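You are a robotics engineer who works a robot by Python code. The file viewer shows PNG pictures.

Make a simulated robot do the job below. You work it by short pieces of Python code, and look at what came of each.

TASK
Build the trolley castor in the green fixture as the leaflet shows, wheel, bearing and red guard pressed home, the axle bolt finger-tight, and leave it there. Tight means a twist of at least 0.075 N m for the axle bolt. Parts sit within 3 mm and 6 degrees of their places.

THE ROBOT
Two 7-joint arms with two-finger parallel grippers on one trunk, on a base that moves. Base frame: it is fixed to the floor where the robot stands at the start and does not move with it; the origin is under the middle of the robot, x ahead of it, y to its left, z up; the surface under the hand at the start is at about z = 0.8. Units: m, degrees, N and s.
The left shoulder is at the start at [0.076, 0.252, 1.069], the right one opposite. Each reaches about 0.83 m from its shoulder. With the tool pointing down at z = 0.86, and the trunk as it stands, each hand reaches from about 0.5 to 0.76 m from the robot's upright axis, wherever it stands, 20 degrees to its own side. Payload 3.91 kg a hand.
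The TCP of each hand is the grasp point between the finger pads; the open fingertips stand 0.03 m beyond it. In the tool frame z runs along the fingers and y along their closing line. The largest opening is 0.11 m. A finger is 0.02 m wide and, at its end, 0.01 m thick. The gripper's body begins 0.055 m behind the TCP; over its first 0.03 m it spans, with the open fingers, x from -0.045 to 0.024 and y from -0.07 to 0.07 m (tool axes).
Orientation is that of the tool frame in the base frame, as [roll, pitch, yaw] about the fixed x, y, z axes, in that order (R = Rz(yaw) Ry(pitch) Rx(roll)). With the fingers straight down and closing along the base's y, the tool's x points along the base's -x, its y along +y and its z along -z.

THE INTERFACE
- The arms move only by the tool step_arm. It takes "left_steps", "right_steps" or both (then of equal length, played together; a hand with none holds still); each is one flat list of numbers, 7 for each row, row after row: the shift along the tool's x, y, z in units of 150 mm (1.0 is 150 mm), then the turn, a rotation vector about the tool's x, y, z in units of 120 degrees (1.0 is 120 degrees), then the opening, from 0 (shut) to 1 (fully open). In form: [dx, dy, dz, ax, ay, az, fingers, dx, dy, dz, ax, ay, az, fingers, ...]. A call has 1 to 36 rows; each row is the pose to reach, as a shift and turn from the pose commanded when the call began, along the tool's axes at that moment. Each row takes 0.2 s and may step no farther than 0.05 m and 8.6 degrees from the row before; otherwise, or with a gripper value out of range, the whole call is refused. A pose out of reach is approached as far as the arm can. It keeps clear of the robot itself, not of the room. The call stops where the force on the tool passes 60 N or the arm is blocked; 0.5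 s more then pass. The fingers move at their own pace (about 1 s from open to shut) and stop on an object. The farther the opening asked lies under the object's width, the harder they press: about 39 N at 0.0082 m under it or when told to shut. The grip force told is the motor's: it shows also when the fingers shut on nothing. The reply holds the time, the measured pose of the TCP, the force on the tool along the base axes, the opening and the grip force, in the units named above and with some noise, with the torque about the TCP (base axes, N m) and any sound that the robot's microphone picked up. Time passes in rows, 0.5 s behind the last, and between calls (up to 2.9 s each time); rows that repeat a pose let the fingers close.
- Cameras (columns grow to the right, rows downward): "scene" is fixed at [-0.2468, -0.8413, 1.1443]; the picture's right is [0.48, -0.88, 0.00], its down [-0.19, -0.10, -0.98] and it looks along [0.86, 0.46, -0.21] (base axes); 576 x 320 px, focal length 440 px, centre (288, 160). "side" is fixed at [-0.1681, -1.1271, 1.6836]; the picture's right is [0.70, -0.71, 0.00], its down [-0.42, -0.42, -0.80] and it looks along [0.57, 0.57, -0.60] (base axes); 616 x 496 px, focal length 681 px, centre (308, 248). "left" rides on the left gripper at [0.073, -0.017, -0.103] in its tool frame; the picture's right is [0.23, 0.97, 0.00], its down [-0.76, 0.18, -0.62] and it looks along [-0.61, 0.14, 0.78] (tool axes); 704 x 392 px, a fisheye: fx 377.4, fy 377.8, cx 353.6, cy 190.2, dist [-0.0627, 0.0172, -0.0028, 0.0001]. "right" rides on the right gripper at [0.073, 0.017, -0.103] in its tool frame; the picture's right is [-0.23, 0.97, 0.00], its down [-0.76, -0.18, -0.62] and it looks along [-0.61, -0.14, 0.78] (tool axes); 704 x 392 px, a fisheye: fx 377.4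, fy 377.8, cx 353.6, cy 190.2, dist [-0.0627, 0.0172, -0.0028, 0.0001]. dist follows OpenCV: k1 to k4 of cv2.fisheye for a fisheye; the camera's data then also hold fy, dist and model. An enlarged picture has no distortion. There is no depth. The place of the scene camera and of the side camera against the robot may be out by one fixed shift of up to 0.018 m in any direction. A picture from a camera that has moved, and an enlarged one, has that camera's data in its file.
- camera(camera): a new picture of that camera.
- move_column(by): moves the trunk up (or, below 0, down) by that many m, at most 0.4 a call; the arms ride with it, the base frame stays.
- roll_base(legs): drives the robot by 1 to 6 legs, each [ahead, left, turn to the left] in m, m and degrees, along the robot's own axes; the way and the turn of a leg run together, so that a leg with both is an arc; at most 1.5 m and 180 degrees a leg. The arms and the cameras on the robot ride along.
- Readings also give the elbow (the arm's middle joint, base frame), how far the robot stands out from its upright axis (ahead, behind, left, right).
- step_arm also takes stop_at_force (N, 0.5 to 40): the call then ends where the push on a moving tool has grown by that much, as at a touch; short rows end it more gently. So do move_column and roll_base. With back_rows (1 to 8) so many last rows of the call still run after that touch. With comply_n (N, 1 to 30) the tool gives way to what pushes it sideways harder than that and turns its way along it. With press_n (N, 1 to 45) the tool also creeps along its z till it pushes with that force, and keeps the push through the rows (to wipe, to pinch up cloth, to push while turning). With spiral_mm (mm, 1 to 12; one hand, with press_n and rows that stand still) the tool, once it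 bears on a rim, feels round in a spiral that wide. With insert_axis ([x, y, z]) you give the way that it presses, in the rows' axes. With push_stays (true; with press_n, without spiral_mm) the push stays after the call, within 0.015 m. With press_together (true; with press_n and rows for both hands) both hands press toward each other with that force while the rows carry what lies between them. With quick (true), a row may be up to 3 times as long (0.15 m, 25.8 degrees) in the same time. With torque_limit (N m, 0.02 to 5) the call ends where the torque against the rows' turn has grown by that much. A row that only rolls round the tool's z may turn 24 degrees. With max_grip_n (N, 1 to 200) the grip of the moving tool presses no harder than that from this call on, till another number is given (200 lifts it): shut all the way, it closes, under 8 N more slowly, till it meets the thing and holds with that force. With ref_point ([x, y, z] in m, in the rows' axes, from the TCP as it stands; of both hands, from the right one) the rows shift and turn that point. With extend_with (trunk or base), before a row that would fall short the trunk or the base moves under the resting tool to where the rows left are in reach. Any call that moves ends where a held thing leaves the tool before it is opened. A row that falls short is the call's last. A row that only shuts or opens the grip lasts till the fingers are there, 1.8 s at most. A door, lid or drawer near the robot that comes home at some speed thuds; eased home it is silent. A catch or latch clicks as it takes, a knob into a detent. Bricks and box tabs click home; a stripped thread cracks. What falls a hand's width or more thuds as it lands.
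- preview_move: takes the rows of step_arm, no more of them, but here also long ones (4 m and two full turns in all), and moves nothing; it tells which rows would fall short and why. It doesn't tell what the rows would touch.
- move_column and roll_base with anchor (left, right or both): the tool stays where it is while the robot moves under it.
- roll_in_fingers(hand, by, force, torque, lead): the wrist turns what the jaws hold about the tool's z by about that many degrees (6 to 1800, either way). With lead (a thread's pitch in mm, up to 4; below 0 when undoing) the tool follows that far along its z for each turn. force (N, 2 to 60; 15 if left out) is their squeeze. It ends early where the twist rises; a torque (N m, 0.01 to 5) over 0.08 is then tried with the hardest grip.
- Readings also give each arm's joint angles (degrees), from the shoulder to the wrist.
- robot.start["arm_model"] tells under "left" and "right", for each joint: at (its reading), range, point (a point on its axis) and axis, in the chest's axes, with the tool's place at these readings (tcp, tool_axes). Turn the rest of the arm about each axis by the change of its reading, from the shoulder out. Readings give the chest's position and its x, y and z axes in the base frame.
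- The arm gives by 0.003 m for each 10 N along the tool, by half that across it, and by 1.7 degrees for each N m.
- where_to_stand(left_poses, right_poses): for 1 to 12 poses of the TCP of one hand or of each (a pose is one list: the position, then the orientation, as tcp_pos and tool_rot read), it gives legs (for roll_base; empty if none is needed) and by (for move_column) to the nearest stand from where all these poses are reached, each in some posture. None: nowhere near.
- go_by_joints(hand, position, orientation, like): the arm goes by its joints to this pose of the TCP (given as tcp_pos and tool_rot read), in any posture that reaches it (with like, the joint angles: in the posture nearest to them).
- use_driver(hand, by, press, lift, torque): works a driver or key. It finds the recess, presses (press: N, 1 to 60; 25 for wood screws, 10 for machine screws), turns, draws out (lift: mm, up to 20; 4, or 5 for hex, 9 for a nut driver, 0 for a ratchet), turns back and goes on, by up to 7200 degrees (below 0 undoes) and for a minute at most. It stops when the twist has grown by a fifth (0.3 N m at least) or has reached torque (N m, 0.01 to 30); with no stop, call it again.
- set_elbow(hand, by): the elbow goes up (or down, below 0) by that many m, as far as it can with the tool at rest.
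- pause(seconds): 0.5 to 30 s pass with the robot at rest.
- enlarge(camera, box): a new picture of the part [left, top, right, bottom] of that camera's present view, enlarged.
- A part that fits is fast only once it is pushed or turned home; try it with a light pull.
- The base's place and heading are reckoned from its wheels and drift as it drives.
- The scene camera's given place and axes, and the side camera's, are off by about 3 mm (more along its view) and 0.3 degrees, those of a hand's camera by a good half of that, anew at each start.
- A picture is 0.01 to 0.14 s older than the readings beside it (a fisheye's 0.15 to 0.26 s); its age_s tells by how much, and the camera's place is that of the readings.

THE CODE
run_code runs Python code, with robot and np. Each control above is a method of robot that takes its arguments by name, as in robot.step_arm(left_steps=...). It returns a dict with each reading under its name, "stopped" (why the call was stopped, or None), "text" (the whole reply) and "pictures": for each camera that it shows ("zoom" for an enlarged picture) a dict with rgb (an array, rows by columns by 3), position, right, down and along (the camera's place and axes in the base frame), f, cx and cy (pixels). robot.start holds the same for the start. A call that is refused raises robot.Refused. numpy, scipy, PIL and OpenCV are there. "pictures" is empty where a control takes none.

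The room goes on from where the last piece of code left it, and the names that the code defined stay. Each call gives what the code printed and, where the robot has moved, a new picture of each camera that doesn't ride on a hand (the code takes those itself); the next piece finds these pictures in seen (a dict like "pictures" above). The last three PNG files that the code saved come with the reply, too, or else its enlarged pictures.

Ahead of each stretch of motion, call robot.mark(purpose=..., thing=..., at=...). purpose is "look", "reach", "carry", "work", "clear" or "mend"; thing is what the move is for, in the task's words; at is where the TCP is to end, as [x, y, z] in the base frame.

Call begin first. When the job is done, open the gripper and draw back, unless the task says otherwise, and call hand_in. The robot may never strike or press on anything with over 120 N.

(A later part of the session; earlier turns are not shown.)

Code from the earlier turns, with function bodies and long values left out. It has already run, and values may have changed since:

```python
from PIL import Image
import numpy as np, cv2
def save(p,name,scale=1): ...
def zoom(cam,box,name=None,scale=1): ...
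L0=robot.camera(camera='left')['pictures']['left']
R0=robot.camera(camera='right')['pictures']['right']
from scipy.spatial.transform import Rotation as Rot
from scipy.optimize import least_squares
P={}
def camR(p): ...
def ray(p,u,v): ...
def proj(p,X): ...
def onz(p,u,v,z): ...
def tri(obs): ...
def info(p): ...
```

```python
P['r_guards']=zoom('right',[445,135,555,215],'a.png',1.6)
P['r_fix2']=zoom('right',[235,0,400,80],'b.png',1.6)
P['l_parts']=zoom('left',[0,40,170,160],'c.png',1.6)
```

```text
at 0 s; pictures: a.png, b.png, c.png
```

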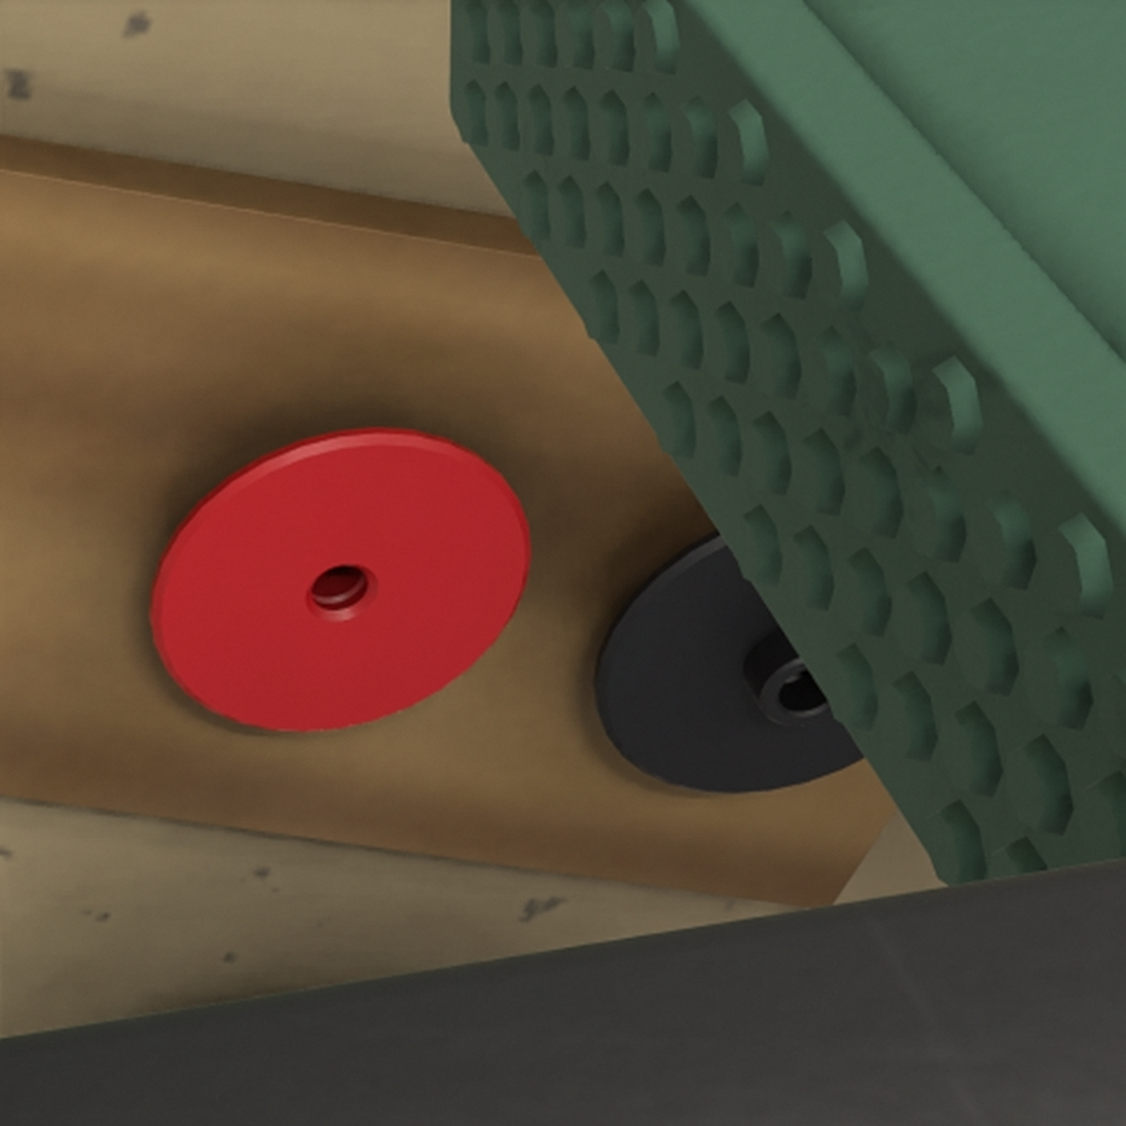

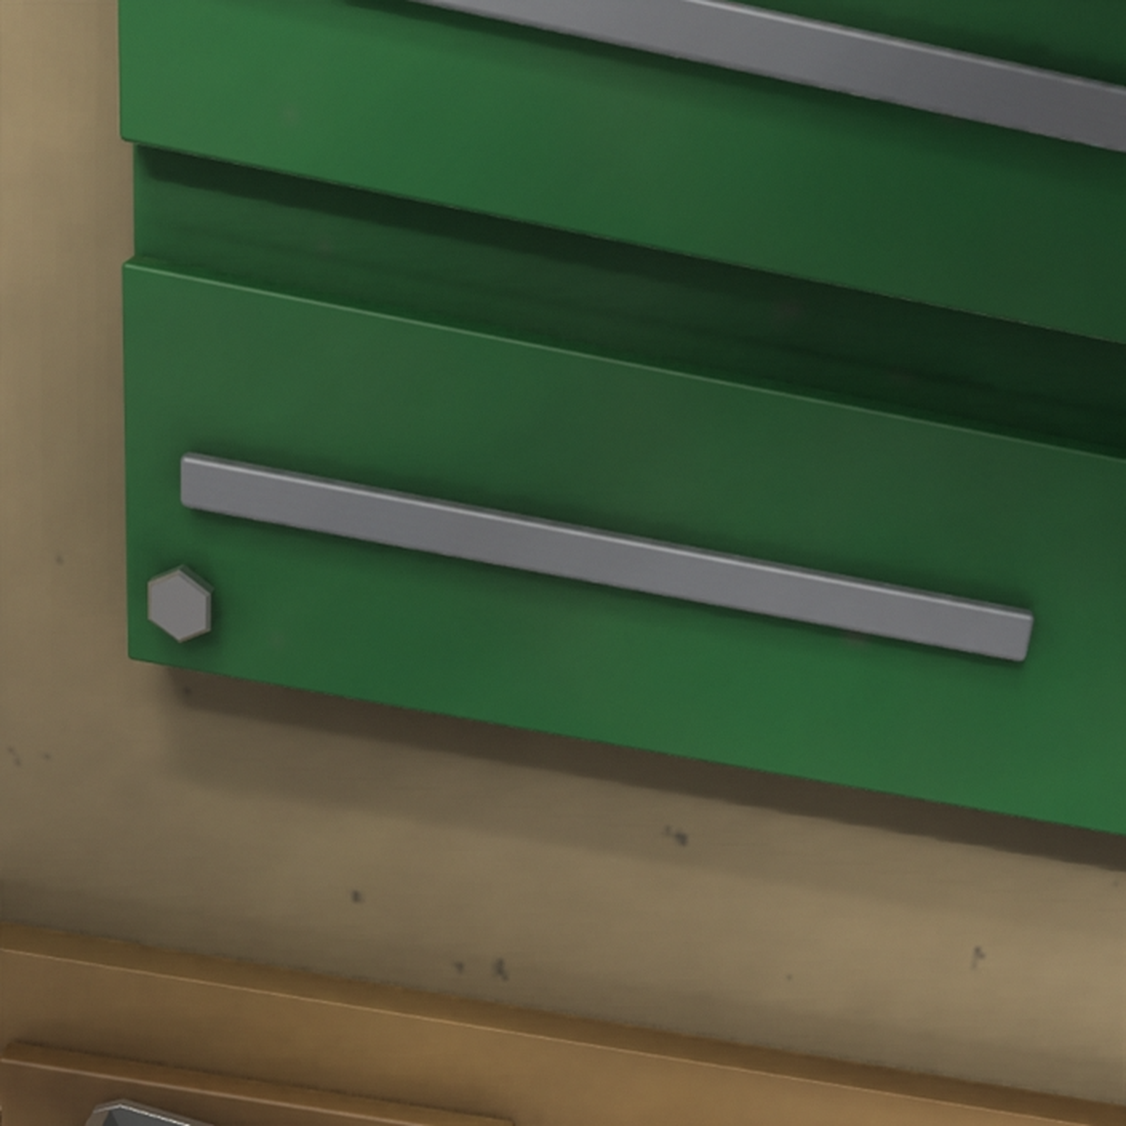

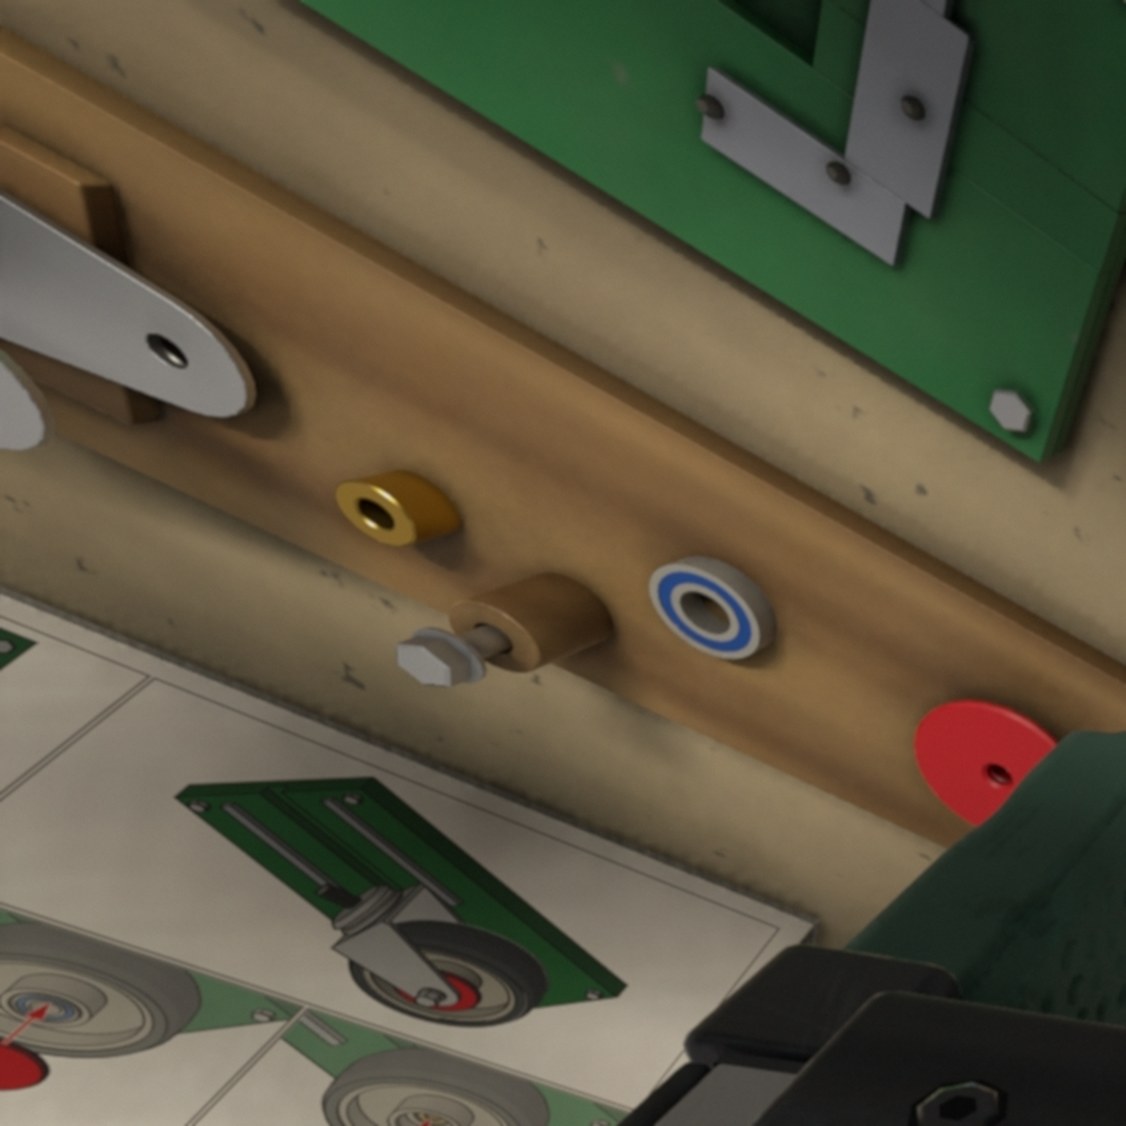

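```python
SC={'s':2,'c':2,'r':1.6,'l':1.6}
obs={
'slotL':[('s_fix',456,236),('c_fix',596,343),('r_fix',438,443)],
'slotR':[('s_fix',514,227),('c_fix',686,319),('r_fix',402,550),('l_parts',813,66)],
'LpFL':[('s_fix',320,203),('c_fix',342,322),('r_fix',684,257)],
'LpNL':[('s_fix',362,308),('c_fix',467,409),('r_fix',398,194)],
'LpNR':[('s_fix',421,291),('c_fix',566,380),('r_fix',360,323)],
'RpFR':[('s_fix',597,131),('c_fix',778,211),('r_fix',483,775),('l_parts',894,265)],
'RpNR':[('s_fix',645,234),('c_fix',913,289),('r_fix',232,729),('l_parts',701,138)],
'RpNL':[('s_fix',588,249),('c_fix',823,313),('r_fix',264,624),('l_parts',709,68)],
'MpFL':[('s_fix',376,174),('c_fix',427,287),('r_fix',671,390)],
'MpFR':[('s_fix',530,134),('c_fix',671,224),('r_fix',556,680),('l_parts',930,218)],
'bFL':[('s_fix',225,137),('c_fix',145,276),('r_fix',966,168)],
'bFR':[('s_fix',622,37),('c_fix',770,125),('l_parts',1010,411)],
'bNL':[('s_fix',487,855),('c_fix2',388,467)],
'bNR':[('s_fix',949,714),('c_fix2',930,273),('r_fix2',179,605)],
'cFL':[('s_fix',178,141),('c_fix',56,306),('r_fix',1053,87)],
'cFR':[('s_fix',653,21),('c_fix',805,125),('l_parts',1040,461)],
'cNL':[('s_fix',452,912),('c_fix2',360,543)],
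'cNR':[('s_fix',1008,741),('c_fix2',1011,301),('r_fix2',129,658)],
'bearing':[('s_parts',496,803),('c_parts',646,461),('r_small',703,465),('l_parts',704,611)],
'spacer':[('c_parts',987,519),('r_small',182,511),('l_parts',376,513)],
'bolt':[('s_parts',721,719),('c_parts',901,270),('r_small',420,755),('l_parts',424,664)],
'red':[('s_parts',342,517),('c_parts',386,324),('r_guards',341,592),('l_parts',998,774)],
'fkU':[('s_fork',465,290),('c_parts',1095,391),('r_fork',859,792)],
'fkL':[('c_fork',259,206),('r_fork',882,653),('l_parts',167,351)],
'fkC':[('s_fork',706,453),('c_fork',603,55),('r_fork',467,863)],
'black':[('s_parts',227,301),('c_parts',204,213),('r_guards',800,692)],
'hub':[('s_parts',917,192),('c_parts',800,116)],
}
def corr(p,e):
    q=dict(p); Rm=Rot.from_rotvec(e[3:]).as_matrix()@camR(p)
    q['position']=np.array(p['position'])+e[:3]; q['right'],q['down'],q['along']=Rm.T
    return q
names=list(obs)
X0=np.array([tri([(P[k],u/SC[k[0]],v/SC[k[0]]) for k,u,v in obs[n]])[0] for n in names])
def unpack(x):
    sh=x[:3]; E={c:x[3+6*i:9+6*i].copy() for i,c in enumerate('scrl')}
    E['s'][:3]+=sh; E['c'][:3]+=sh
    return E,x[27:].reshape(-1,3)
def res(x):
    E,X=unpack(x); out=[]
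    Q={k:corr(P[k],E[k[0]]) for k in P}
    for n,Xi in zip(names,X):
        for k,u,v in obs[n]:
            out+=list((proj(Q[k],Xi)[0]-np.array([u,v])/SC[k[0]])/0.7)
    out+=list(x[:3]/0.01)
    for i,c in enumerate('scrl'):
        s=1 if c in 'sc' else 0.55
        out+=list(x[3+6*i:6+6*i]/(0.003*s))+list(x[6+6*i:9+6*i]/np.radians(0.3*s))
    return np.array(out)
sol=least_squares(res,np.r_[np.zeros(27),X0.ravel()],loss='soft_l1',x_scale=0.001)
E,X=unpack(sol.x); print(sol.x[:3]); 
for c in E: print(c,E[c][:3]*1000,np.degrees(E[c][3:]))
rr=res(sol.x); i=0
for n,Xi in zip(names,X):
    m=2*len(obs[n]); print(n,Xi,np.round(rr[i:i+m]*0.7,1)); i+=m
W=dict(zip(names,X))
```

```text
[-0.0008  0.0023 -0.004 ]
s [ 0.5198  3.6782 -3.8655] [-0.2643  0.2678 -0.149 ]
c [-2.1718  1.1953 -4.4256] [-0.0515  0.3353  0.0018]
r [ 0.3191 -0.5595 -0.6561] [ 0.0079 -0.0189  0.168 ]
l [-0.2968  0.4887  0.7869] [ 0.0563 -0.1939 -0.1668]
slotL [ 0.3627 -0.3055  0.8183] [ 0.3  3.  -0.4 -0.3  0.   0.1]
slotR [ 0.3776 -0.3119  0.8183] [-0.  -0.1 -0.2 -0.2 -0.4 -0.3  0.1  0.4]
LpFL [ 0.3438 -0.2691  0.8216] [-0.3  0.1  0.  -0.  -0.   0.1]
LpNL [ 0.3258 -0.3112  0.8216] [-1.3  0.2 -0.1 -0.  -0.1  0.3]
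LpNR [ 0.3418 -0.3176  0.8218] [ 0.1 -0.2  0.4  0.   0.1 -0.2]
RpFR [ 0.4171 -0.3     0.8215] [ 0.2  0.1  0.1  0.3  0.6  0.2 -0.3 -0.3]
RpNR [ 0.3992 -0.3422  0.8217] [-0.4 -0.9  0.6 -0.4 -0.6 -0.6  0.8  0. ]
RpNL [ 0.3835 -0.3355  0.8216] [-1.9 -0.3 -0.2  0.2 -0.4  0.8  0.3 -0.4]
MpFL [ 0.3622 -0.2704  0.8215] [-0.   0.2 -0.4 -0.1 -0.1  0.2]
MpFR [ 0.4035 -0.2878  0.8216] [ 1.  -0.1 -0.1  0.3  0.3  0.1 -0.2 -0.3]
bFL [ 0.3409 -0.2293  0.8231] [-0.3  0.1  0.3 -0.   0.1 -0. ]
bFR [ 0.448  -0.2738  0.8229] [ 0.3 -0.5 -0.2  0.2 -0.1 -0.1]
bNL [ 0.2314 -0.4864  0.8239] [-0.4 -0.3  0.3  0.2]
bNR [ 0.3384 -0.5311  0.8235] [-0.1 -0.6 -0.1  0.4 -0.2  0.1]
cFL [ 0.3342 -0.2155  0.8176] [ 0.2 -0.1  0.2  0.1  0.1 -0.2]
cFR [ 0.4625 -0.2699  0.8176] [ 0.5  0.1 -0.7  0.1 -0.3  0.3]
cNL [ 0.2178 -0.4902  0.8179] [ 0.3  0.2 -0.2 -0.1]
cNR [ 0.3455 -0.5445  0.8182] [ 0.4 -0.   0.8 -0.4  0.4 -0.9]
bearing [ 0.5357 -0.3848  0.8238] [-0.5  0.1 -0.5 -0.  -0.7  0.4  0.4  0.1]
spacer [ 0.5215 -0.4686  0.83  ] [-0.6  0.4 -0.1  0.4 -0.  -0.1]
bolt [ 0.5491 -0.4363  0.868 ] [-0.1  0.1  0.3  0.1  0.3 -0.3 -0.4  1. ]
red [ 0.576  -0.296   0.8285] [ 0.2 -0.1 -0.1 -0.  -0.  -0.2 -0.   0.2]
fkU [ 0.4864 -0.5072  0.8723] [-0.1  0.5  0.  -0.2  0.1  0.1]
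fkL [ 0.4863 -0.5072  0.8257] [ 0.1 -0.   0.1  0.2  0.1 -0.3]
fkC [ 0.4858 -0.5827  0.872 ] [ 0.4 -0.1 -0.1 -0.1 -0.  -0.3]
black [ 0.6042 -0.2286  0.8376] [ 0.3  0.5  1.2 -0.7  0.4 -0.4]
hub [ 0.7463 -0.3082  0.8367] [-0.2 -0.2  0.3  0.2]
at 0 s; pictures: none, as the robot has not moved
```

```python
Q={k:corr(P[k],E[k[0]]) for k in P}
def T(*o): return tri([(Q[k],u/SC[k[0]],v/SC[k[0]]) for k,u,v in o])
def Z(k,u,v,z): return onz(Q[k],u/SC[k[0]],v/SC[k[0]],z)
tips=[T(('r_fix',395,272),('c_fix',514,364)),T(('r_fix',563,342),('c_fix',460,304)),T(('r_fix',574,535),('c_fix',570,244)),T(('r_fix',437,685),('c_fix',748,230)),T(('r_fix',264,681),('c_fix',858,273))]
for t in tips: print(t)
pts=np.array([t[0] for t in tips])
def circ(pts):
    s=least_squares(lambda x:np.hypot(pts[:,0]-x[0],pts[:,1]-x[1])-x[2],[pts[:,0].mean(),pts[:,1].mean(),0.03]); return s.x,s.fun
print(circ(pts))
uF=(W['cFL']-W['cNL']+W['cFR']-W['cNR']+W['bFL']-W['bNL']+W['bFR']-W['bNR']); uF[2]=0; uF/=np.linalg.norm(uF); wF=np.array([uF[1],-uF[0],0])
print(uF,np.degrees(np.arctan2(uF[1],uF[0])))
C=np.r_[circ(pts)[0][:2],0]
def loc(X): return np.array([(X-C)@uF,(X-C)@wF,X[2]])*1000
for n in names[:18]: print(n,loc(W[n]).round(1))
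for p_ in pts: print(loc(p_).round(1))
print('rails', [loc(Z('s_fix',u,v,0.822)).round(1) for u,v in [(404,440),(431,433),(555,834),(584,827),(683,362),(709,356),(858,743),(885,736)]])
print('table',T(('s_fix',1008,781),('c_fix2',1011,376)),T(('s_fix',458,952),('c_fix2',362,626)))
print('rail top',T(('s_fix',885,736),('c_fix2',859,306),('r_fix2',182,504)))
print('slot bottom',T(('s_fix',772,833),('c_fix2',746,434)))
print('board',T(('s_fork',976,838),('c_fork',1007,408)),T(('r_fork',87,240),('c_fork',601,579)))
print('riser',T(('s_fork',519,828),('c_fork',534,443),('r_fork',281,388)),T(('s_fork',811,737),('c_fork',787,348)),T(('s_fork',349,533),('c_fork',182,285),('r_fork',821,472)))
def overlay(p,curves,name,scale=2,col=(255,255,0),box=None):
    im=cv2.resize(np.ascontiguousarray(p['rgb']),None,fx=scale,fy=scale,interpolation=cv2.INTER_CUBIC)
    cols=[(255,255,0),(0,255,255),(255,0,255),(0,255,0),(255,128,0),(255,255,255)]
    for i,c in enumerate(curves):
        for u,v in proj(p,c)*scale:
            if 0<=u<im.shape[1] and 0<=v<im.shape[0]: cv2.circle(im,(int((u-.5)*16),int((v-.5)*16)),16,cols[i%6],-1,cv2.LINE_AA,4)
    if box: im=im[box[1]:box[3],box[0]:box[2]]
    Image.fromarray(im).save(name)
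def ring(c,r,z=None,n=60):
    a=np.linspace(0,2*np.pi,n,endpoint=False); z=c[2] if z is None else z
    return np.stack([c[0]+r*np.cos(a),c[1]+r*np.sin(a),np.full(n,z)],1)
def width(k,u1,v1,u2,v2,X):
    o,d1=ray(Q[k],u1/SC[k[0]],v1/SC[k[0]]); o,d2=ray(Q[k],u2/SC[k[0]],v2/SC[k[0]])
    f=lambda d:(lambda n:(X-o)@n/np.linalg.norm(n))(np.cross(d,[0,0,1]))
    return round(abs(f(d1)-f(d2))*1000,2), round((f(d1)+f(d2))*500,2)
def zfront(k,u,v,X,r):
    o,d=ray(Q[k],u/SC[k[0]],v/SC[k[0]]); D=np.linalg.norm((X-o)[:2])-r
    return round(o[2]+d[2]*D/np.linalg.norm(d[:2]),4)
print('black',width('c_parts',81,259,331,252,W['black']),'boss',width('c_parts',174,230,235,230,W['black']))
print('red',width('c_parts',254,337,519,327,W['red']))
print('bearing',width('c_parts',568,470,724,470,W['bearing']),width('c_parts',610,461,682,461,W['bearing']))
print('spacer',width('c_parts',936,550,1037,550,W['spacer']),width('c_parts',963,519,1012,519,W['spacer']))
print('wheel',width('c_parts',552,190,1050,180,W['hub']),'hub',width('c_parts',714,130,887,130,W['hub']),width('c_parts',731,117,870,117,W['hub']))
print('wheel',width('s_parts',648,265,1183,262,W['hub']),'hub',width('s_parts',824,192,1011,192,W['hub']),width('s_parts',842,192,993,192,W['hub']),width('s_parts',873,222,960,222,W['hub']))
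print('bolt',width('c_parts',883,350,920,350,W['bolt']),width('c_parts',857,314,946,314,W['bolt']),width('c_parts',865,290,938,290,W['bolt']))
```

```text
(array([ 0.3351, -0.313 ,  0.826 ]), [np.float64(4.930977435141174e-05), np.float64(4.930977435153855e-05)])
(array([ 0.3505, -0.2883,  0.8259]), [np.float64(5.6059091768532064e-05), np.float64(5.605909176847786e-05)])
(array([ 0.3793, -0.2865,  0.8261]), [np.float64(0.00012284181630959484), np.float64(0.00012284181630967212)])
(array([ 0.3982, -0.3087,  0.8261]), [np.float64(8.555205012569671e-05), np.float64(8.555205012587114e-05)])
(array([ 0.3911, -0.3369,  0.8261]), [np.float64(0.0001147253885917629), np.float64(0.00011472538859186714)])
(array([ 0.3669, -0.3159,  0.032 ]), array([-0.0001,  0.0001, -0.0001,  0.0001, -0.    ]))
[0.3914 0.9202 0.    ] 66.95712918344059
slotL [  7.9  -8.  818.3]
slotR [  7.9   8.2 818.3]
LpFL [ 34.  -39.6 821.6]
LpNL [-11.8 -39.7 821.6]
LpNR [-11.4 -22.5 821.8]
RpFR [ 34.3  39.9 821.5]
RpNR [-11.6  39.9 821.7]
RpNL [-11.5  22.9 821.6]
MpFL [ 40.  -22.1 821.5]
MpFR [ 40.1  22.6 821.6]
bFL [ 69.5 -57.9 823.1]
bFR [ 70.4  58.1 822.9]
bNL [-210.   -58.   823.9]
bNR [-209.2   57.9  823.5]
cFL [ 79.6 -69.4 817.6]
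cFR [ 79.7  69.9 817.6]
cNL [-218.8  -69.1  817.9]
cNR [-218.8   69.8  818.2]
[ -9.8 -30.4 826. ]
[ 19.  -25.9 825.9]
[ 31.9  -0.2 826.1]
[ 18.9  25.9 826.1]
[ -9.9  30.5 826.1]
rails [array([-65.6, -41.1, 822. ]), array([-65.8, -34. , 822. ]), array([-208.5,  -41. ,  822. ]), array([-209.,  -34.,  822.]), array([-65.1,  34.6, 822. ]), array([-65.5,  41.7, 822. ]), array([-208.8,   34.7,  822. ]), array([-209.1,   41.5,  822. ])]
table (array([ 0.3454, -0.5441,  0.8032]), [np.float64(0.00027400453833751226), np.float64(0.0002740045383375502)]) (array([ 0.2181, -0.4897,  0.8028]), [np.float64(0.0001730058193571259), np.float64(0.00017300581935717358)])
rail top (array([ 0.3236, -0.5245,  0.8219]), [np.float64(0.00023440236273132602), np.float64(9.902361293189285e-05), np.float64(0.000315400883058972)])
slot bottom (array([ 0.2897, -0.5206,  0.8113]), [np.float64(8.182021796631228e-05), np.float64(8.18202179662389e-05)])
board (array([ 0.4823, -0.6681,  0.8152]), [np.float64(9.062584189319227e-05), np.float64(9.062584189355007e-05)]) (array([ 0.3781, -0.6233,  0.8144]), [np.float64(8.56083250699097e-05), np.float64(8.560832506985603e-05)])
riser (array([ 0.4093, -0.5986,  0.8222]), [np.float64(0.00021490116306167607), np.float64(0.00011664494997166319), np.float64(0.00012276337240767936)]) (array([ 0.4744, -0.6265,  0.8221]), [np.float64(1.3014937852699212e-05), np.float64(1.301493785269319e-05)]) (array([ 0.4477, -0.5077,  0.8219]), [np.float64(6.80050474454267e-05), np.float64(6.54951296681873e-05), np.float64(6.744800476279908e-05)])
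black (np.float64(57.38), np.float64(0.28)) boss (np.float64(13.98), np.float64(0.54))
red (np.float64(57.95), np.float64(-0.18))
bearing (np.float64(31.73), np.float64(-0.18)) (np.float64(14.64), np.float64(-0.19))
spacer (np.float64(19.42), np.float64(-0.16)) (np.float64(9.41), np.float64(-0.31))
wheel (np.float64(124.2), np.float64(-0.06)) hub (np.float64(43.09), np.float64(0.02)) (np.float64(34.6), np.float64(0.02))
wheel (np.float64(124.01), np.float64(-0.1)) hub (np.float64(43.05), np.float64(-0.2)) (np.float64(34.77), np.float64(-0.21)) (np.float64(20.1), np.float64(-0.2))
bolt (np.float64(7.38), np.float64(-0.06)) (np.float64(17.72), np.float64(-0.03)) (np.float64(14.52), np.float64(-0.01))
at 0 s; pictures: none, as the robot has not moved
```

```python
S0=corr(robot.start['pictures']['side'],E['s']); C0=corr(robot.start['pictures']['scene'],E['c'])
for n,a,b in [('BL',(351,261),(312,201)),('TL',(425,135.5),(356,91)),('TR',(576,258),(531,101)),('BR',(467,404),(477,256))]:
    print(n,tri([(S0,*a),(C0,*b)]))
def pose(p,yaw): return [float(p[0]),float(p[1]),float(p[2]),180,0,float(yaw)]
for yaw in (180,157,135,-160):
    ps=[pose([0.604,-0.229,0.86],yaw),pose([0.367,-0.316,0.855],yaw),pose([0.367,-0.316,0.97],yaw),pose([0.748,-0.308,0.855],yaw),pose([0.748,-0.308,0.92],yaw),pose([0.52,-0.47,0.855],yaw),pose([0.45,-0.59,0.87],yaw),pose([0.30,-0.48,0.86],yaw)]
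    r=robot.where_to_stand(right_poses=ps); print(yaw,r['text'])
    for p in ps:
        r=robot.where_to_stand(right_poses=[p]); print('   ',p,r['text'].replace('\n',' | '))
```

```text
BL (array([ 0.6926, -0.3988,  0.8041]), [np.float64(0.0004546974623380949), np.float64(0.00045469746233797715)])
TL (array([ 0.8261, -0.4563,  1.0672]), [np.float64(0.0005048172623422332), np.float64(0.0005048172623420865)])
TR (array([ 0.6691, -0.8475,  1.0693]), [np.float64(0.0005037048907165683), np.float64(0.0005037048907165933)])
BR (array([ 0.5394, -0.7904,  0.8068]), [np.float64(0.0006616877127242877), np.float64(0.0006616877127245534)])
180 legs: [[0.15, 0.15, 0.0], [0.0, 0.0, 15.0]]
by: 0.0
    [0.604, -0.229, 0.86, 180, 0, 180.0] legs: [] | by: -0.1
    [0.367, -0.316, 0.855, 180, 0, 180.0] legs: [] | by: 0.0
    [0.367, -0.316, 0.97, 180, 0, 180.0] legs: [] | by: 0.0
    [0.748, -0.308, 0.855, 180, 0, 180.0] legs: [[0.15, -0.075, 0.0]] | by: -0.1
    [0.748, -0.308, 0.92, 180, 0, 180.0] legs: [[0.15, -0.075, 0.0]] | by: 0.0
    [0.52, -0.47, 0.855, 180, 0, 180.0] legs: [] | by: 0.0
    [0.45, -0.59, 0.87, 180, 0, 180.0] legs: [] | by: 0.0
    [0.3, -0.48, 0.86, 180, 0, 180.0] legs: [] | by: 0.0
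157 legs: [[0.15, 0.15, 0.0], [0.0, 0.0, 15.0]]
by: 0.0
    [0.604, -0.229, 0.86, 180, 0, 157.0] legs: [] | by: -0.1
    [0.367, -0.316, 0.855, 180, 0, 157.0] legs: [] | by: 0.0
    [0.367, -0.316, 0.97, 180, 0, 157.0] legs: [] | by: 0.0
    [0.748, -0.308, 0.855, 180, 0, 157.0] legs: [[0.15, -0.075, 0.0]] | by: -0.1
    [0.748, -0.308, 0.92, 180, 0, 157.0] legs: [[0.15, -0.075, 0.0]] | by: 0.0
    [0.52, -0.47, 0.855, 180, 0, 157.0] legs: [] | by: 0.0
    [0.45, -0.59, 0.87, 180, 0, 157.0] legs: [] | by: 0.0
    [0.3, -0.48, 0.86, 180, 0, 157.0] legs: [] | by: 0.0
135 legs: [[0.15, 0.15, 0.0], [0.0, 0.0, 15.0]]
by: 0.0
    [0.604, -0.229, 0.86, 180, 0, 135.0] legs: [] | by: -0.1
    [0.367, -0.316, 0.855, 180, 0, 135.0] legs: [] | by: 0.0
    [0.367, -0.316, 0.97, 180, 0, 135.0] legs: [] | by: 0.0
    [0.748, -0.308, 0.855, 180, 0, 135.0] legs: [[0.15, -0.075, 0.0]] | by: -0.1
    [0.748, -0.308, 0.92, 180, 0, 135.0] legs: [[0.15, -0.075, 0.0]] | by: 0.0
    [0.52, -0.47, 0.855, 180, 0, 135.0] legs: [] | by: 0.0
    [0.45, -0.59, 0.87, 180, 0, 135.0] legs: [] | by: 0.0
    [0.3, -0.48, 0.86, 180, 0, 135.0] legs: [] | by: 0.0
-160 legs: [[0.15, 0.15, 0.0], [0.0, 0.0, 15.0]]
by: 0.0
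    [0.604, -0.229, 0.86, 180, 0, -160.0] legs: [] | by: -0.1
    [0.367, -0.316, 0.855, 180, 0, -160.0] legs: [] | by: 0.0
    [0.367, -0.316, 0.97, 180, 0, -160.0] legs: [] | by: 0.0
    [0.748, -0.308, 0.855, 180, 0, -160.0] legs: [[0.15, -0.075, 0.0]] | by: -0.1
    [0.748, -0.308, 0.92, 180, 0, -160.0] legs: [[0.15, -0.075, 0.0]] | by: 0.0
    [0.52, -0.47, 0.855, 180, 0, -160.0] legs: [] | by: 0.0
    [0.45, -0.59, 0.87, 180, 0, -160.0] legs: [] | by: 0.0
    [0.3, -0.48, 0.86, 180, 0, -160.0] legs: [] | by: 0.0
at 0 s; pictures: scene, side
```

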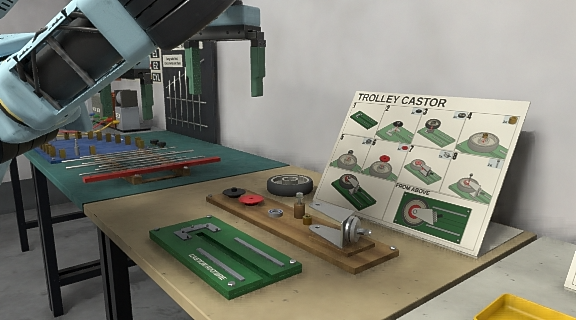

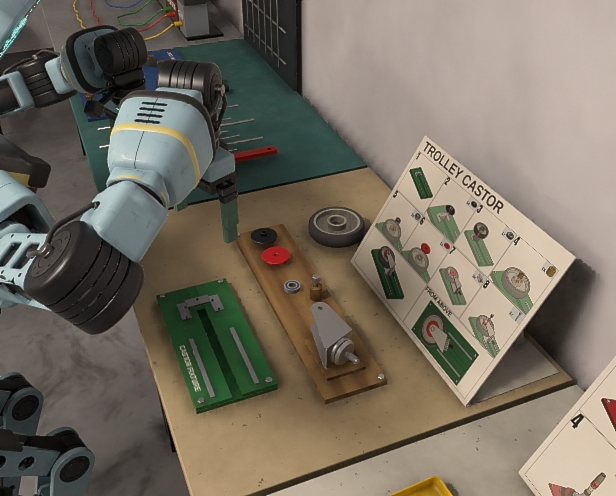

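```python
ST=dict(robot.start)
def RM(rpy): return Rot.from_euler('xyz',rpy,degrees=True).as_matrix()
def rel_row(p0,R0,p,R,op):
    return list(R0.T@(np.array(p)-p0)/0.15)+list(np.degrees(Rot.from_matrix(R0.T@R).as_rotvec())/120)+[op]
p0=np.array(ST['right_tcp_pos']); R0_=RM(ST['right_tool_rot'])
for tgt in ([0.604,-0.229,0.86],[0.748,-0.308,0.855],[0.70,-0.308,0.855],[0.367,-0.316,0.855]):
    print(tgt,robot.preview_move(right_steps=rel_row(p0,R0_,tgt,RM([180,0,180]),0.5))['text'])
for x in (0.66,0.68,0.70,0.72,0.74):
    print(x,robot.where_to_stand(right_poses=[pose([x,-0.308,0.855],180)])['text'].replace('\n',' '))
AM=robot.start['arm_model']
def fk(h,q,cp,cR):
    m=AM[h]; Rr=np.eye(3); t=np.zeros(3); pts=[]
    for i in range(7):
        a=np.array(m['axis'][i]); a/=np.linalg.norm(a); p=np.array(m['point'][i])
        pts.append(cp+cR@(Rr@p+t))
        Ri=Rot.from_rotvec(a*np.radians(q[i]-m['at'][i])).as_matrix()
        t=Rr@(p-Ri@p)+t; Rr=Rr@Ri
    return cp+cR@(Rr@np.array(m['tcp'])+t), cR@Rr@np.array(m['tool_axes']).T, np.array(pts)
cp=np.array(ST['chest position']); cR=np.array(ST['chest axes']).T
for h in ('left','right'):
    print(fk(h,ST[h+'_joint angles'],cp,cR))
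zoom('side',[0,230,330,496],'a.png',1.5)
zoom('scene',[0,110,300,320],'b.png',2)
for n,uv in [('edge1',(185,496)),('edge2',(135,322)),('green1',(113,218)),('green2',(72,105)),('seam',(360,168)),('seam2',(170,208))]:
    print(n,onz(S0,*uv,0.802))
print(onz(C0,83,205,0.802),onz(C0,25,158,0.802))
```

```text
[0.604, -0.229, 0.86] every row is in reach
[0.748, -0.308, 0.855] right hand would fall short: row 1 (row 1: joint 2 at its end (1 is at the shoulder); short by 0.098 m and 0.0 degrees; no clear posture reaches the last pose from here; it does with the base 0.1 m ahead and 0.0 to the left; it does with the tool turned by [0.0, -30.0, 0.0] degrees about the base axes; with extend_with the robot looks for a place from which the rows are in reach)
[0.7, -0.308, 0.855] right hand would fall short: row 1 (row 1: joint 2 at its end (1 is at the shoulder); short by 0.044 m and 0.0 degrees; another posture of the arm reaches the last pose; with extend_with the robot looks for a place from which the rows are in reach)
[0.367, -0.316, 0.855] every row is in reach
0.66 legs: [[0.075, 0.0, 0.0]] by: 0.0
0.68 legs: [[0.15, -0.075, 0.0]] by: 0.0
0.7 legs: [[0.15, -0.075, 0.0]] by: 0.0
0.72 legs: [[0.15, -0.075, 0.0]] by: 0.0
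0.74 legs: [[0.15, -0.075, 0.0]] by: 0.0
(array([ 0.4232, -0.0822,  1.0508]), array([[-1.    , -0.0018, -0.0004],
       [-0.0019,  1.    ,  0.001 ],
       [ 0.0004,  0.001 , -1.    ]]), array([[ 0.0754,  0.1819,  1.0693],
       [ 0.0754,  0.2519,  1.0693],
       [ 0.1745,  0.2432,  1.0774],
       [ 0.4024,  0.1958,  1.1088],
       [ 0.4295,  0.1066,  1.1519],
       [ 0.4232, -0.0825,  1.2407],
       [ 0.4233, -0.0824,  1.1857]]))
(array([ 0.3263, -0.4173,  1.116 ]), array([[-1.    , -0.0018, -0.0016],
       [-0.0018,  1.    , -0.0011],
       [ 0.0016, -0.0011, -1.    ]]), array([[ 0.0754, -0.1821,  1.0693],
       [ 0.0754, -0.2521,  1.0693],
       [ 0.0653, -0.344 ,  1.1072],
       [ 0.0677, -0.555 ,  1.2102],
       [ 0.1569, -0.5265,  1.2524],
       [ 0.3266, -0.4171,  1.3061],
       [ 0.3266, -0.4172,  1.251 ]]))
edge1 [ 0.1143 -0.5949  0.802 ]
edge2 [ 0.2714 -0.2336  0.802 ]
green1 [0.4321 0.0942 0.802 ]
green2 [0.6737 0.6961 0.802 ]
seam [ 0.9973 -0.1577  0.802 ]
seam2 [0.548  0.0355 0.802 ]
[0.4096 0.0817 0.802 ] [0.6674 0.7387 0.802 ]
at 0 s; pictures: scene, side, a.png, b.png
```

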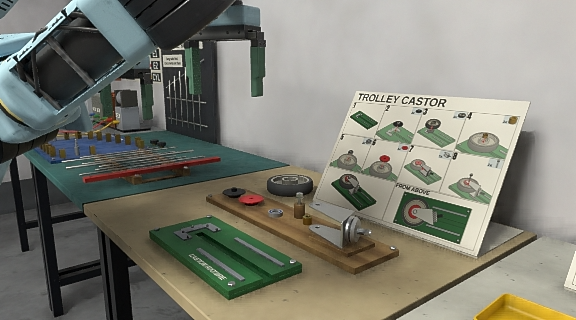

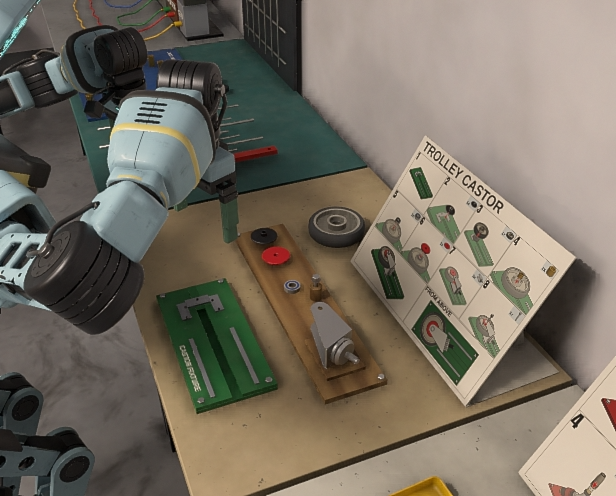

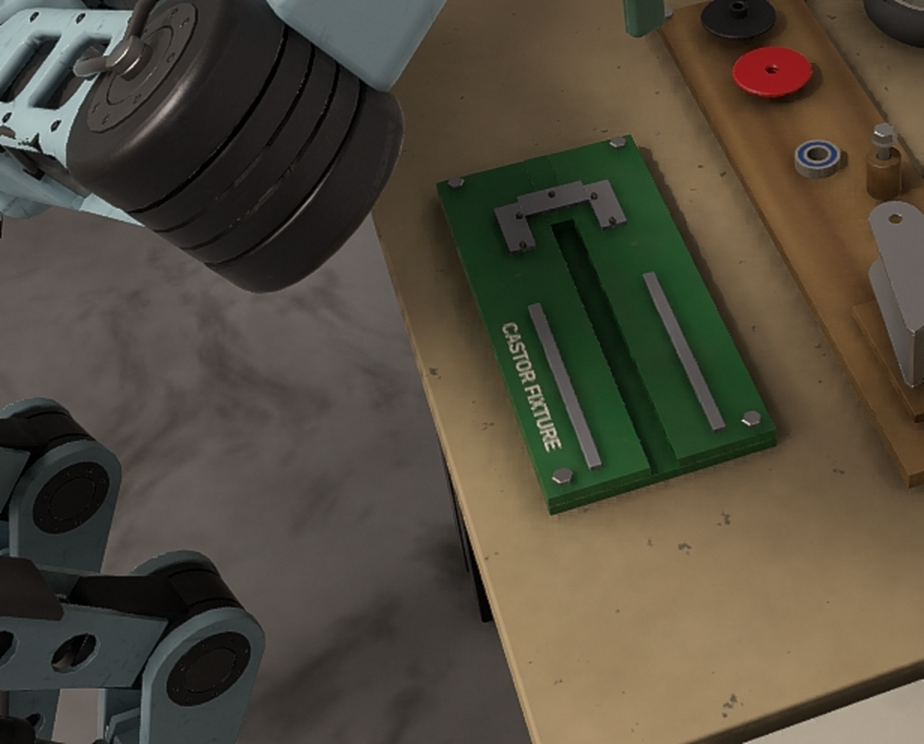

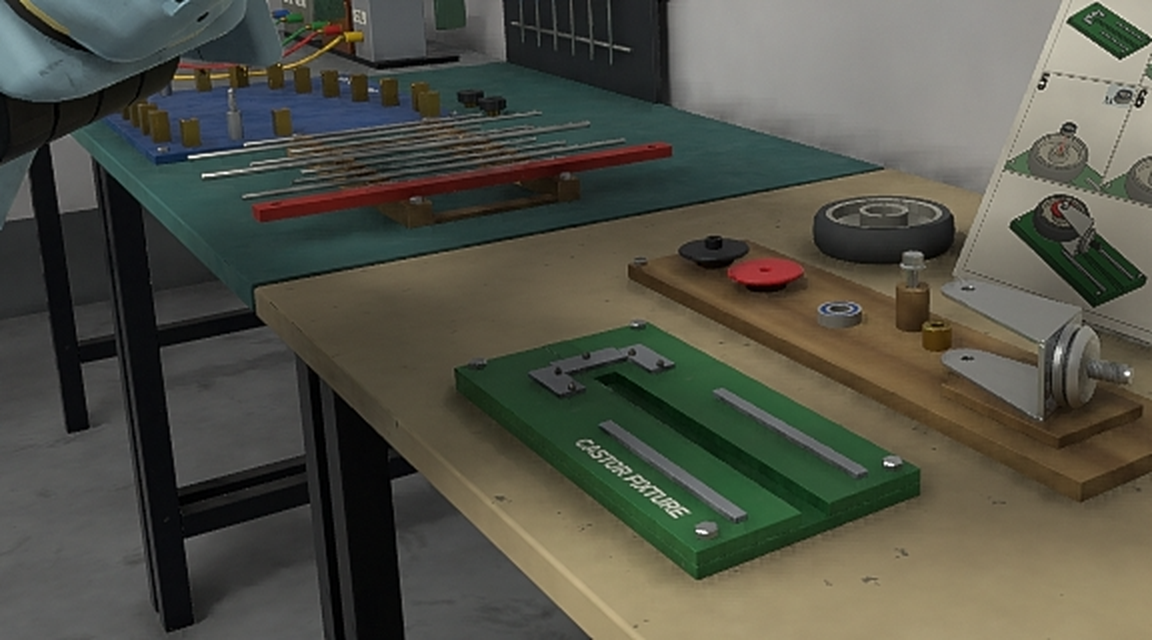

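```python
print('leg foot',onz(S0,175,452,0.0))
o,d=ray(S0,74,469)
for y in (-0.08,-0.1,-0.12,-0.15): print('knee',o+d*(y-o[1])/d[1])
o,d=ray(S0,25,408)
for y in (0.08,0.1,0.12,0.15): print('knee L',o+d*(y-o[1])/d[1])
P['l_wide']=zoom('left',[200,0,704,200],'a.png',1.4)
P['r_wide']=zoom('right',[250,0,704,200],'b.png',1.4)
print(info(P['l_wide']))
```

```text
leg foot [0.4395 0.0256 0.    ]
knee [ 0.1265 -0.08    0.3395]
knee [ 0.1209 -0.1     0.3652]
knee [ 0.1152 -0.12    0.3909]
knee [ 0.1068 -0.15    0.4294]
knee L [0.1123 0.08   0.4288]
knee L [0.1169 0.1    0.408 ]
knee L [0.1216 0.12   0.3873]
knee L [0.1286 0.15   0.3561]
{'position': array([ 0.3514, -0.0993,  1.154 ]), 'right': array([-0.2314,  0.9728,  0.0016]), 'down': array([0.7618, 0.1802, 0.6222]), 'along': array([ 0.6051,  0.1452, -0.7828]), 'f': 305.2, 'cx': 149.8, 'cy': 495.8, 'age_s': 0.174}
at 0 s; pictures: a.png, b.png
```

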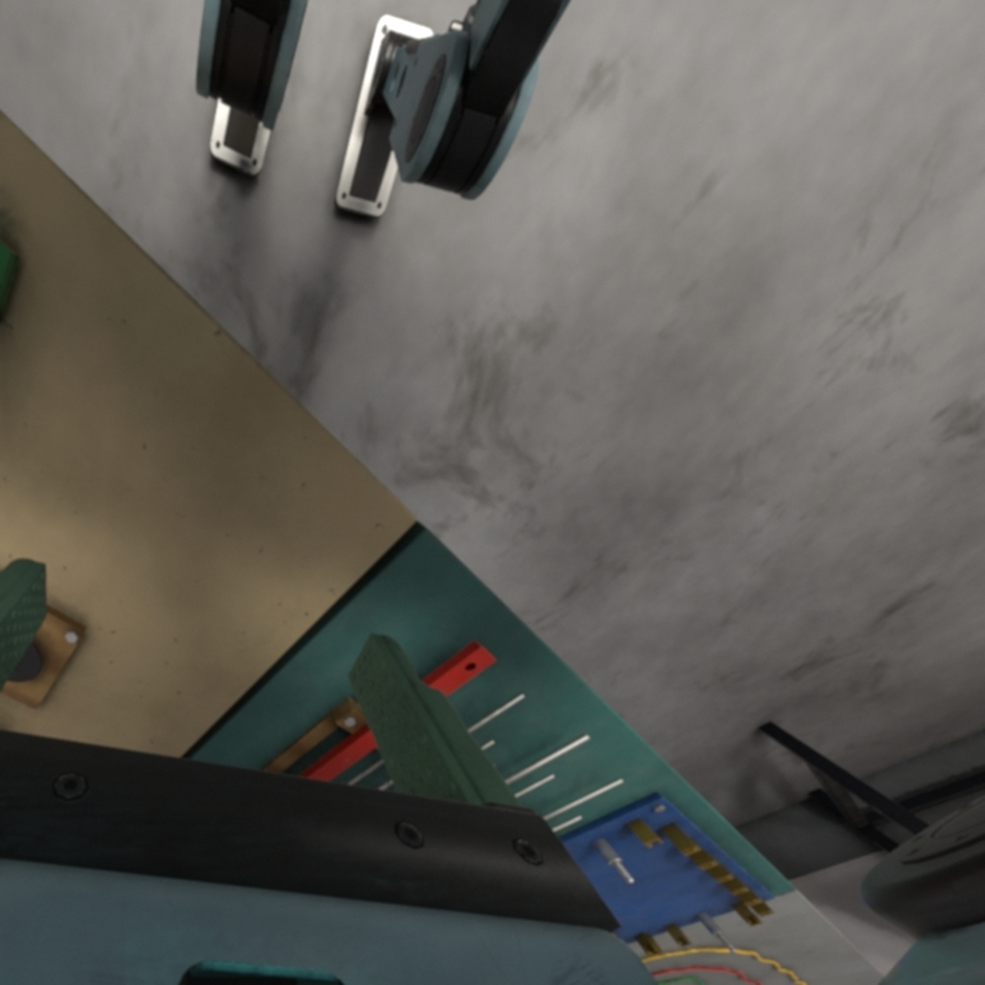

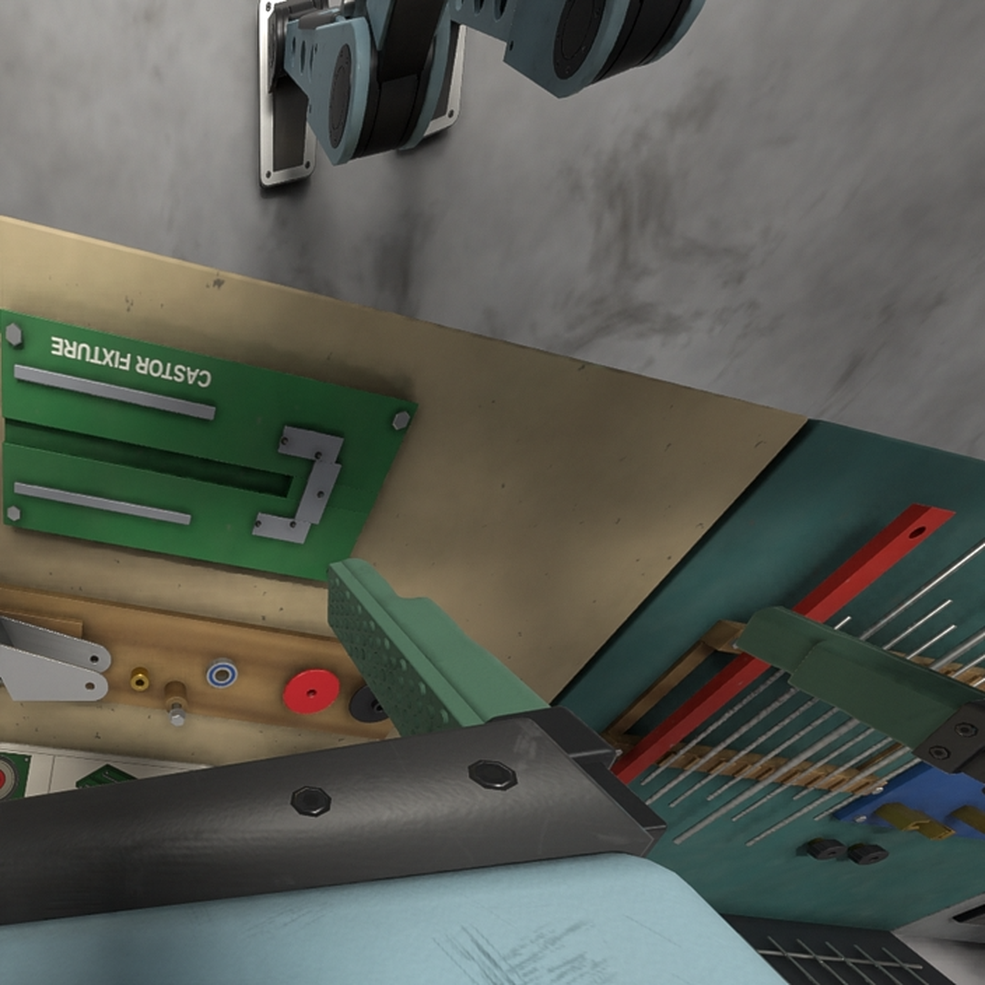

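```python
rng=np.array(AM['right']['range'])
def ik(h,p,R,cp,cR,q0,wmid=0.002,qref=None):
    mid=rng.mean(1); half=(rng[:,1]-rng[:,0])/2
    def f(q):
        pp,RR,_=fk(h,q,cp,cR)
        reg=wmid*((q-mid)/half)**3 if qref is None else wmid*(q-qref)/180
        return np.r_[pp-p,0.2*Rot.from_matrix(R.T@RR).as_rotvec(),reg]
    s=least_squares(f,np.clip(q0,rng[:,0]+.1,rng[:,1]-.1),bounds=(rng[:,0],rng[:,1]),x_scale=30,max_nfev=60)
    return s.x,np.linalg.norm(s.fun[:6]),fk(h,s.x,cp,cR)[2][3]
tg={'black':[0.604,-0.229,0.86],'fix':[0.367,-0.316,0.855],'fixhi':[0.367,-0.316,0.97],'wheel':[0.748,-0.308,0.855],'spacer':[0.52,-0.47,0.855],'fork':[0.45,-0.59,0.87],'slide0':[0.30,-0.48,0.86],'slide1':[0.335,-0.39,0.86]}
for b in [(0.10,0.15,0),(0.11,0.16,10),(0.15,0.15,15)]:
    Rz=RM([0,0,b[2]]); cpb=Rz@cp+[b[0],b[1],0]; cRb=Rz@cR
    print(b,'shoulder',cpb+cRb@[0.02,-0.252,0])
    for n,p in tg.items():
        q,e,el=ik('right',np.array(p),RM([180,0,157]),cpb,cRb,np.array([70,50,-30,100,100,-80,30.]))
        print('  ',n,q.round(0),round(e,4),el.round(2))
```

```text
(0.1, 0.15, 0) shoulder [ 0.1754 -0.1021  1.0693]
   black [116.  65. -86. 103.  87. -89.  60.] 0.0 [ 0.34 -0.39  1.06]
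   fix [ 75. 116. -62. 138.  92. -66.  49.] 0.0 [ 0.1  -0.41  1.17]
   fixhi [ -35.   72.   92.  135.  102. -112.   52.] 0.0 [ 0.1  -0.43  1.04]
   wheel [117.  43. -85.  48.  86. -89.  28.] 0.0 [ 0.44 -0.31  1.05]
   spacer [ 86.  88. -57.  87.  89. -87.  22.] 0.0 [ 0.21 -0.43  1.06]
   fork [-11.  84.  47.  70.  85. -93.  -2.] 0.0 [ 0.18 -0.44  1.05]
   slide0 [ 89. 127. -81. 114. 101. -67.  10.] 0.0 [ 0.03 -0.39  1.17]
   slide1 [ 86. 124. -74. 129.  96. -67.  30.] 0.0 [ 0.05 -0.4   1.17]
(0.11, 0.16, 10) shoulder [ 0.228  -0.0752  1.0693]
   black [ 98.  85. -68. 112.  87. -89.  60.] 0.0 [ 0.34 -0.39  1.06]
   fix [ 91. 135. -84. 139.  92. -63.  38.] 0.0 [ 0.09 -0.36  1.18]
   fixhi [106. 137. -64. 137. 109. -91.  36.] 0.0 [ 0.06 -0.35  1.14]
   wheel [114.  65. -82.  66.  87. -89.  33.] 0.0 [ 0.44 -0.33  1.05]
   spacer [-28.  71.  67.  91.  81. -96.  16.] 0.0 [ 0.22 -0.41  1.02]
   fork [-30.  69.  77.  69.  76. -99.  -9.] 0.0 [ 0.21 -0.4   1.02]
   slide0 [ 86. 141. -93. 111. 109. -57.  -3.] 0.0 [ 0.08 -0.34  1.21]
   slide1 [ 90. 141. -88. 128.  99. -61.  19.] 0.0 [ 0.07 -0.34  1.2 ]
(0.15, 0.15, 15) shoulder [ 0.2881 -0.074   1.0693]
   black [ 53. 109. -37. 124.  97. -68.  62.] 0.0 [ 0.36 -0.39  1.16]
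   fix [ 71. 147. -90. 143.  95. -41.  31.] 0.0124 [ 0.18 -0.32  1.27]
   fixhi [ 133.  147.  -69.  141.  105. -114.   34.] 0.0001 [ 0.09 -0.34  1.03]
   wheel [103.  82. -72.  84.  87. -89.  40.] 0.0 [ 0.45 -0.37  1.05]
   spacer [-38.  57.  79. 100.  80. -98.  15.] 0.0 [ 0.22 -0.4   1.01]
   fork [ -40.   56.   87.   76.   77. -100.  -11.] 0.0 [ 0.21 -0.4   1.02]
   slide0 [  64.  147. -106.  112.  138.  -36.  -30.] 0.0 [ 0.2  -0.31  1.29]
   slide1 [ 40. 147. -98. 130. 164. -18. -43.] 0.0081 [ 0.3  -0.28  1.33]
at 0 s; pictures: none, as the robot has not moved
```

```python
P['c_fing']=zoom('scene',[175,35,287,103],'a.png',2)
P['r_fL']=zoom('right',[165,125,255,215],'b.png',1.6)
P['r_fR']=zoom('right',[475,70,565,160],'c.png',1.6)
P['s_fing']=zoom('side',[155,160,260,250])
for k in ('r_fL','r_fR'): print(info(P[k]))
```

```text
{'position': array([ 0.2552, -0.4001,  1.2203]), 'right': array([ 0.2257,  0.9742, -0.0009]), 'down': array([ 0.7618, -0.1759,  0.6236]), 'along': array([ 0.6073, -0.1414, -0.7818]), 'f': 2391.1, 'cx': 1347.0, 'cy': 497.1, 'age_s': 0.218}
{'position': array([ 0.2552, -0.4001,  1.2203]), 'right': array([ 0.2257,  0.9742, -0.0009]), 'down': array([ 0.7618, -0.1759,  0.6236]), 'along': array([ 0.6073, -0.1414, -0.7818]), 'f': 2078.9, 'cx': -699.5, 'cy': 837.1, 'age_s': 0.218}
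at 0 s; pictures: a.png, b.png, c.png
```

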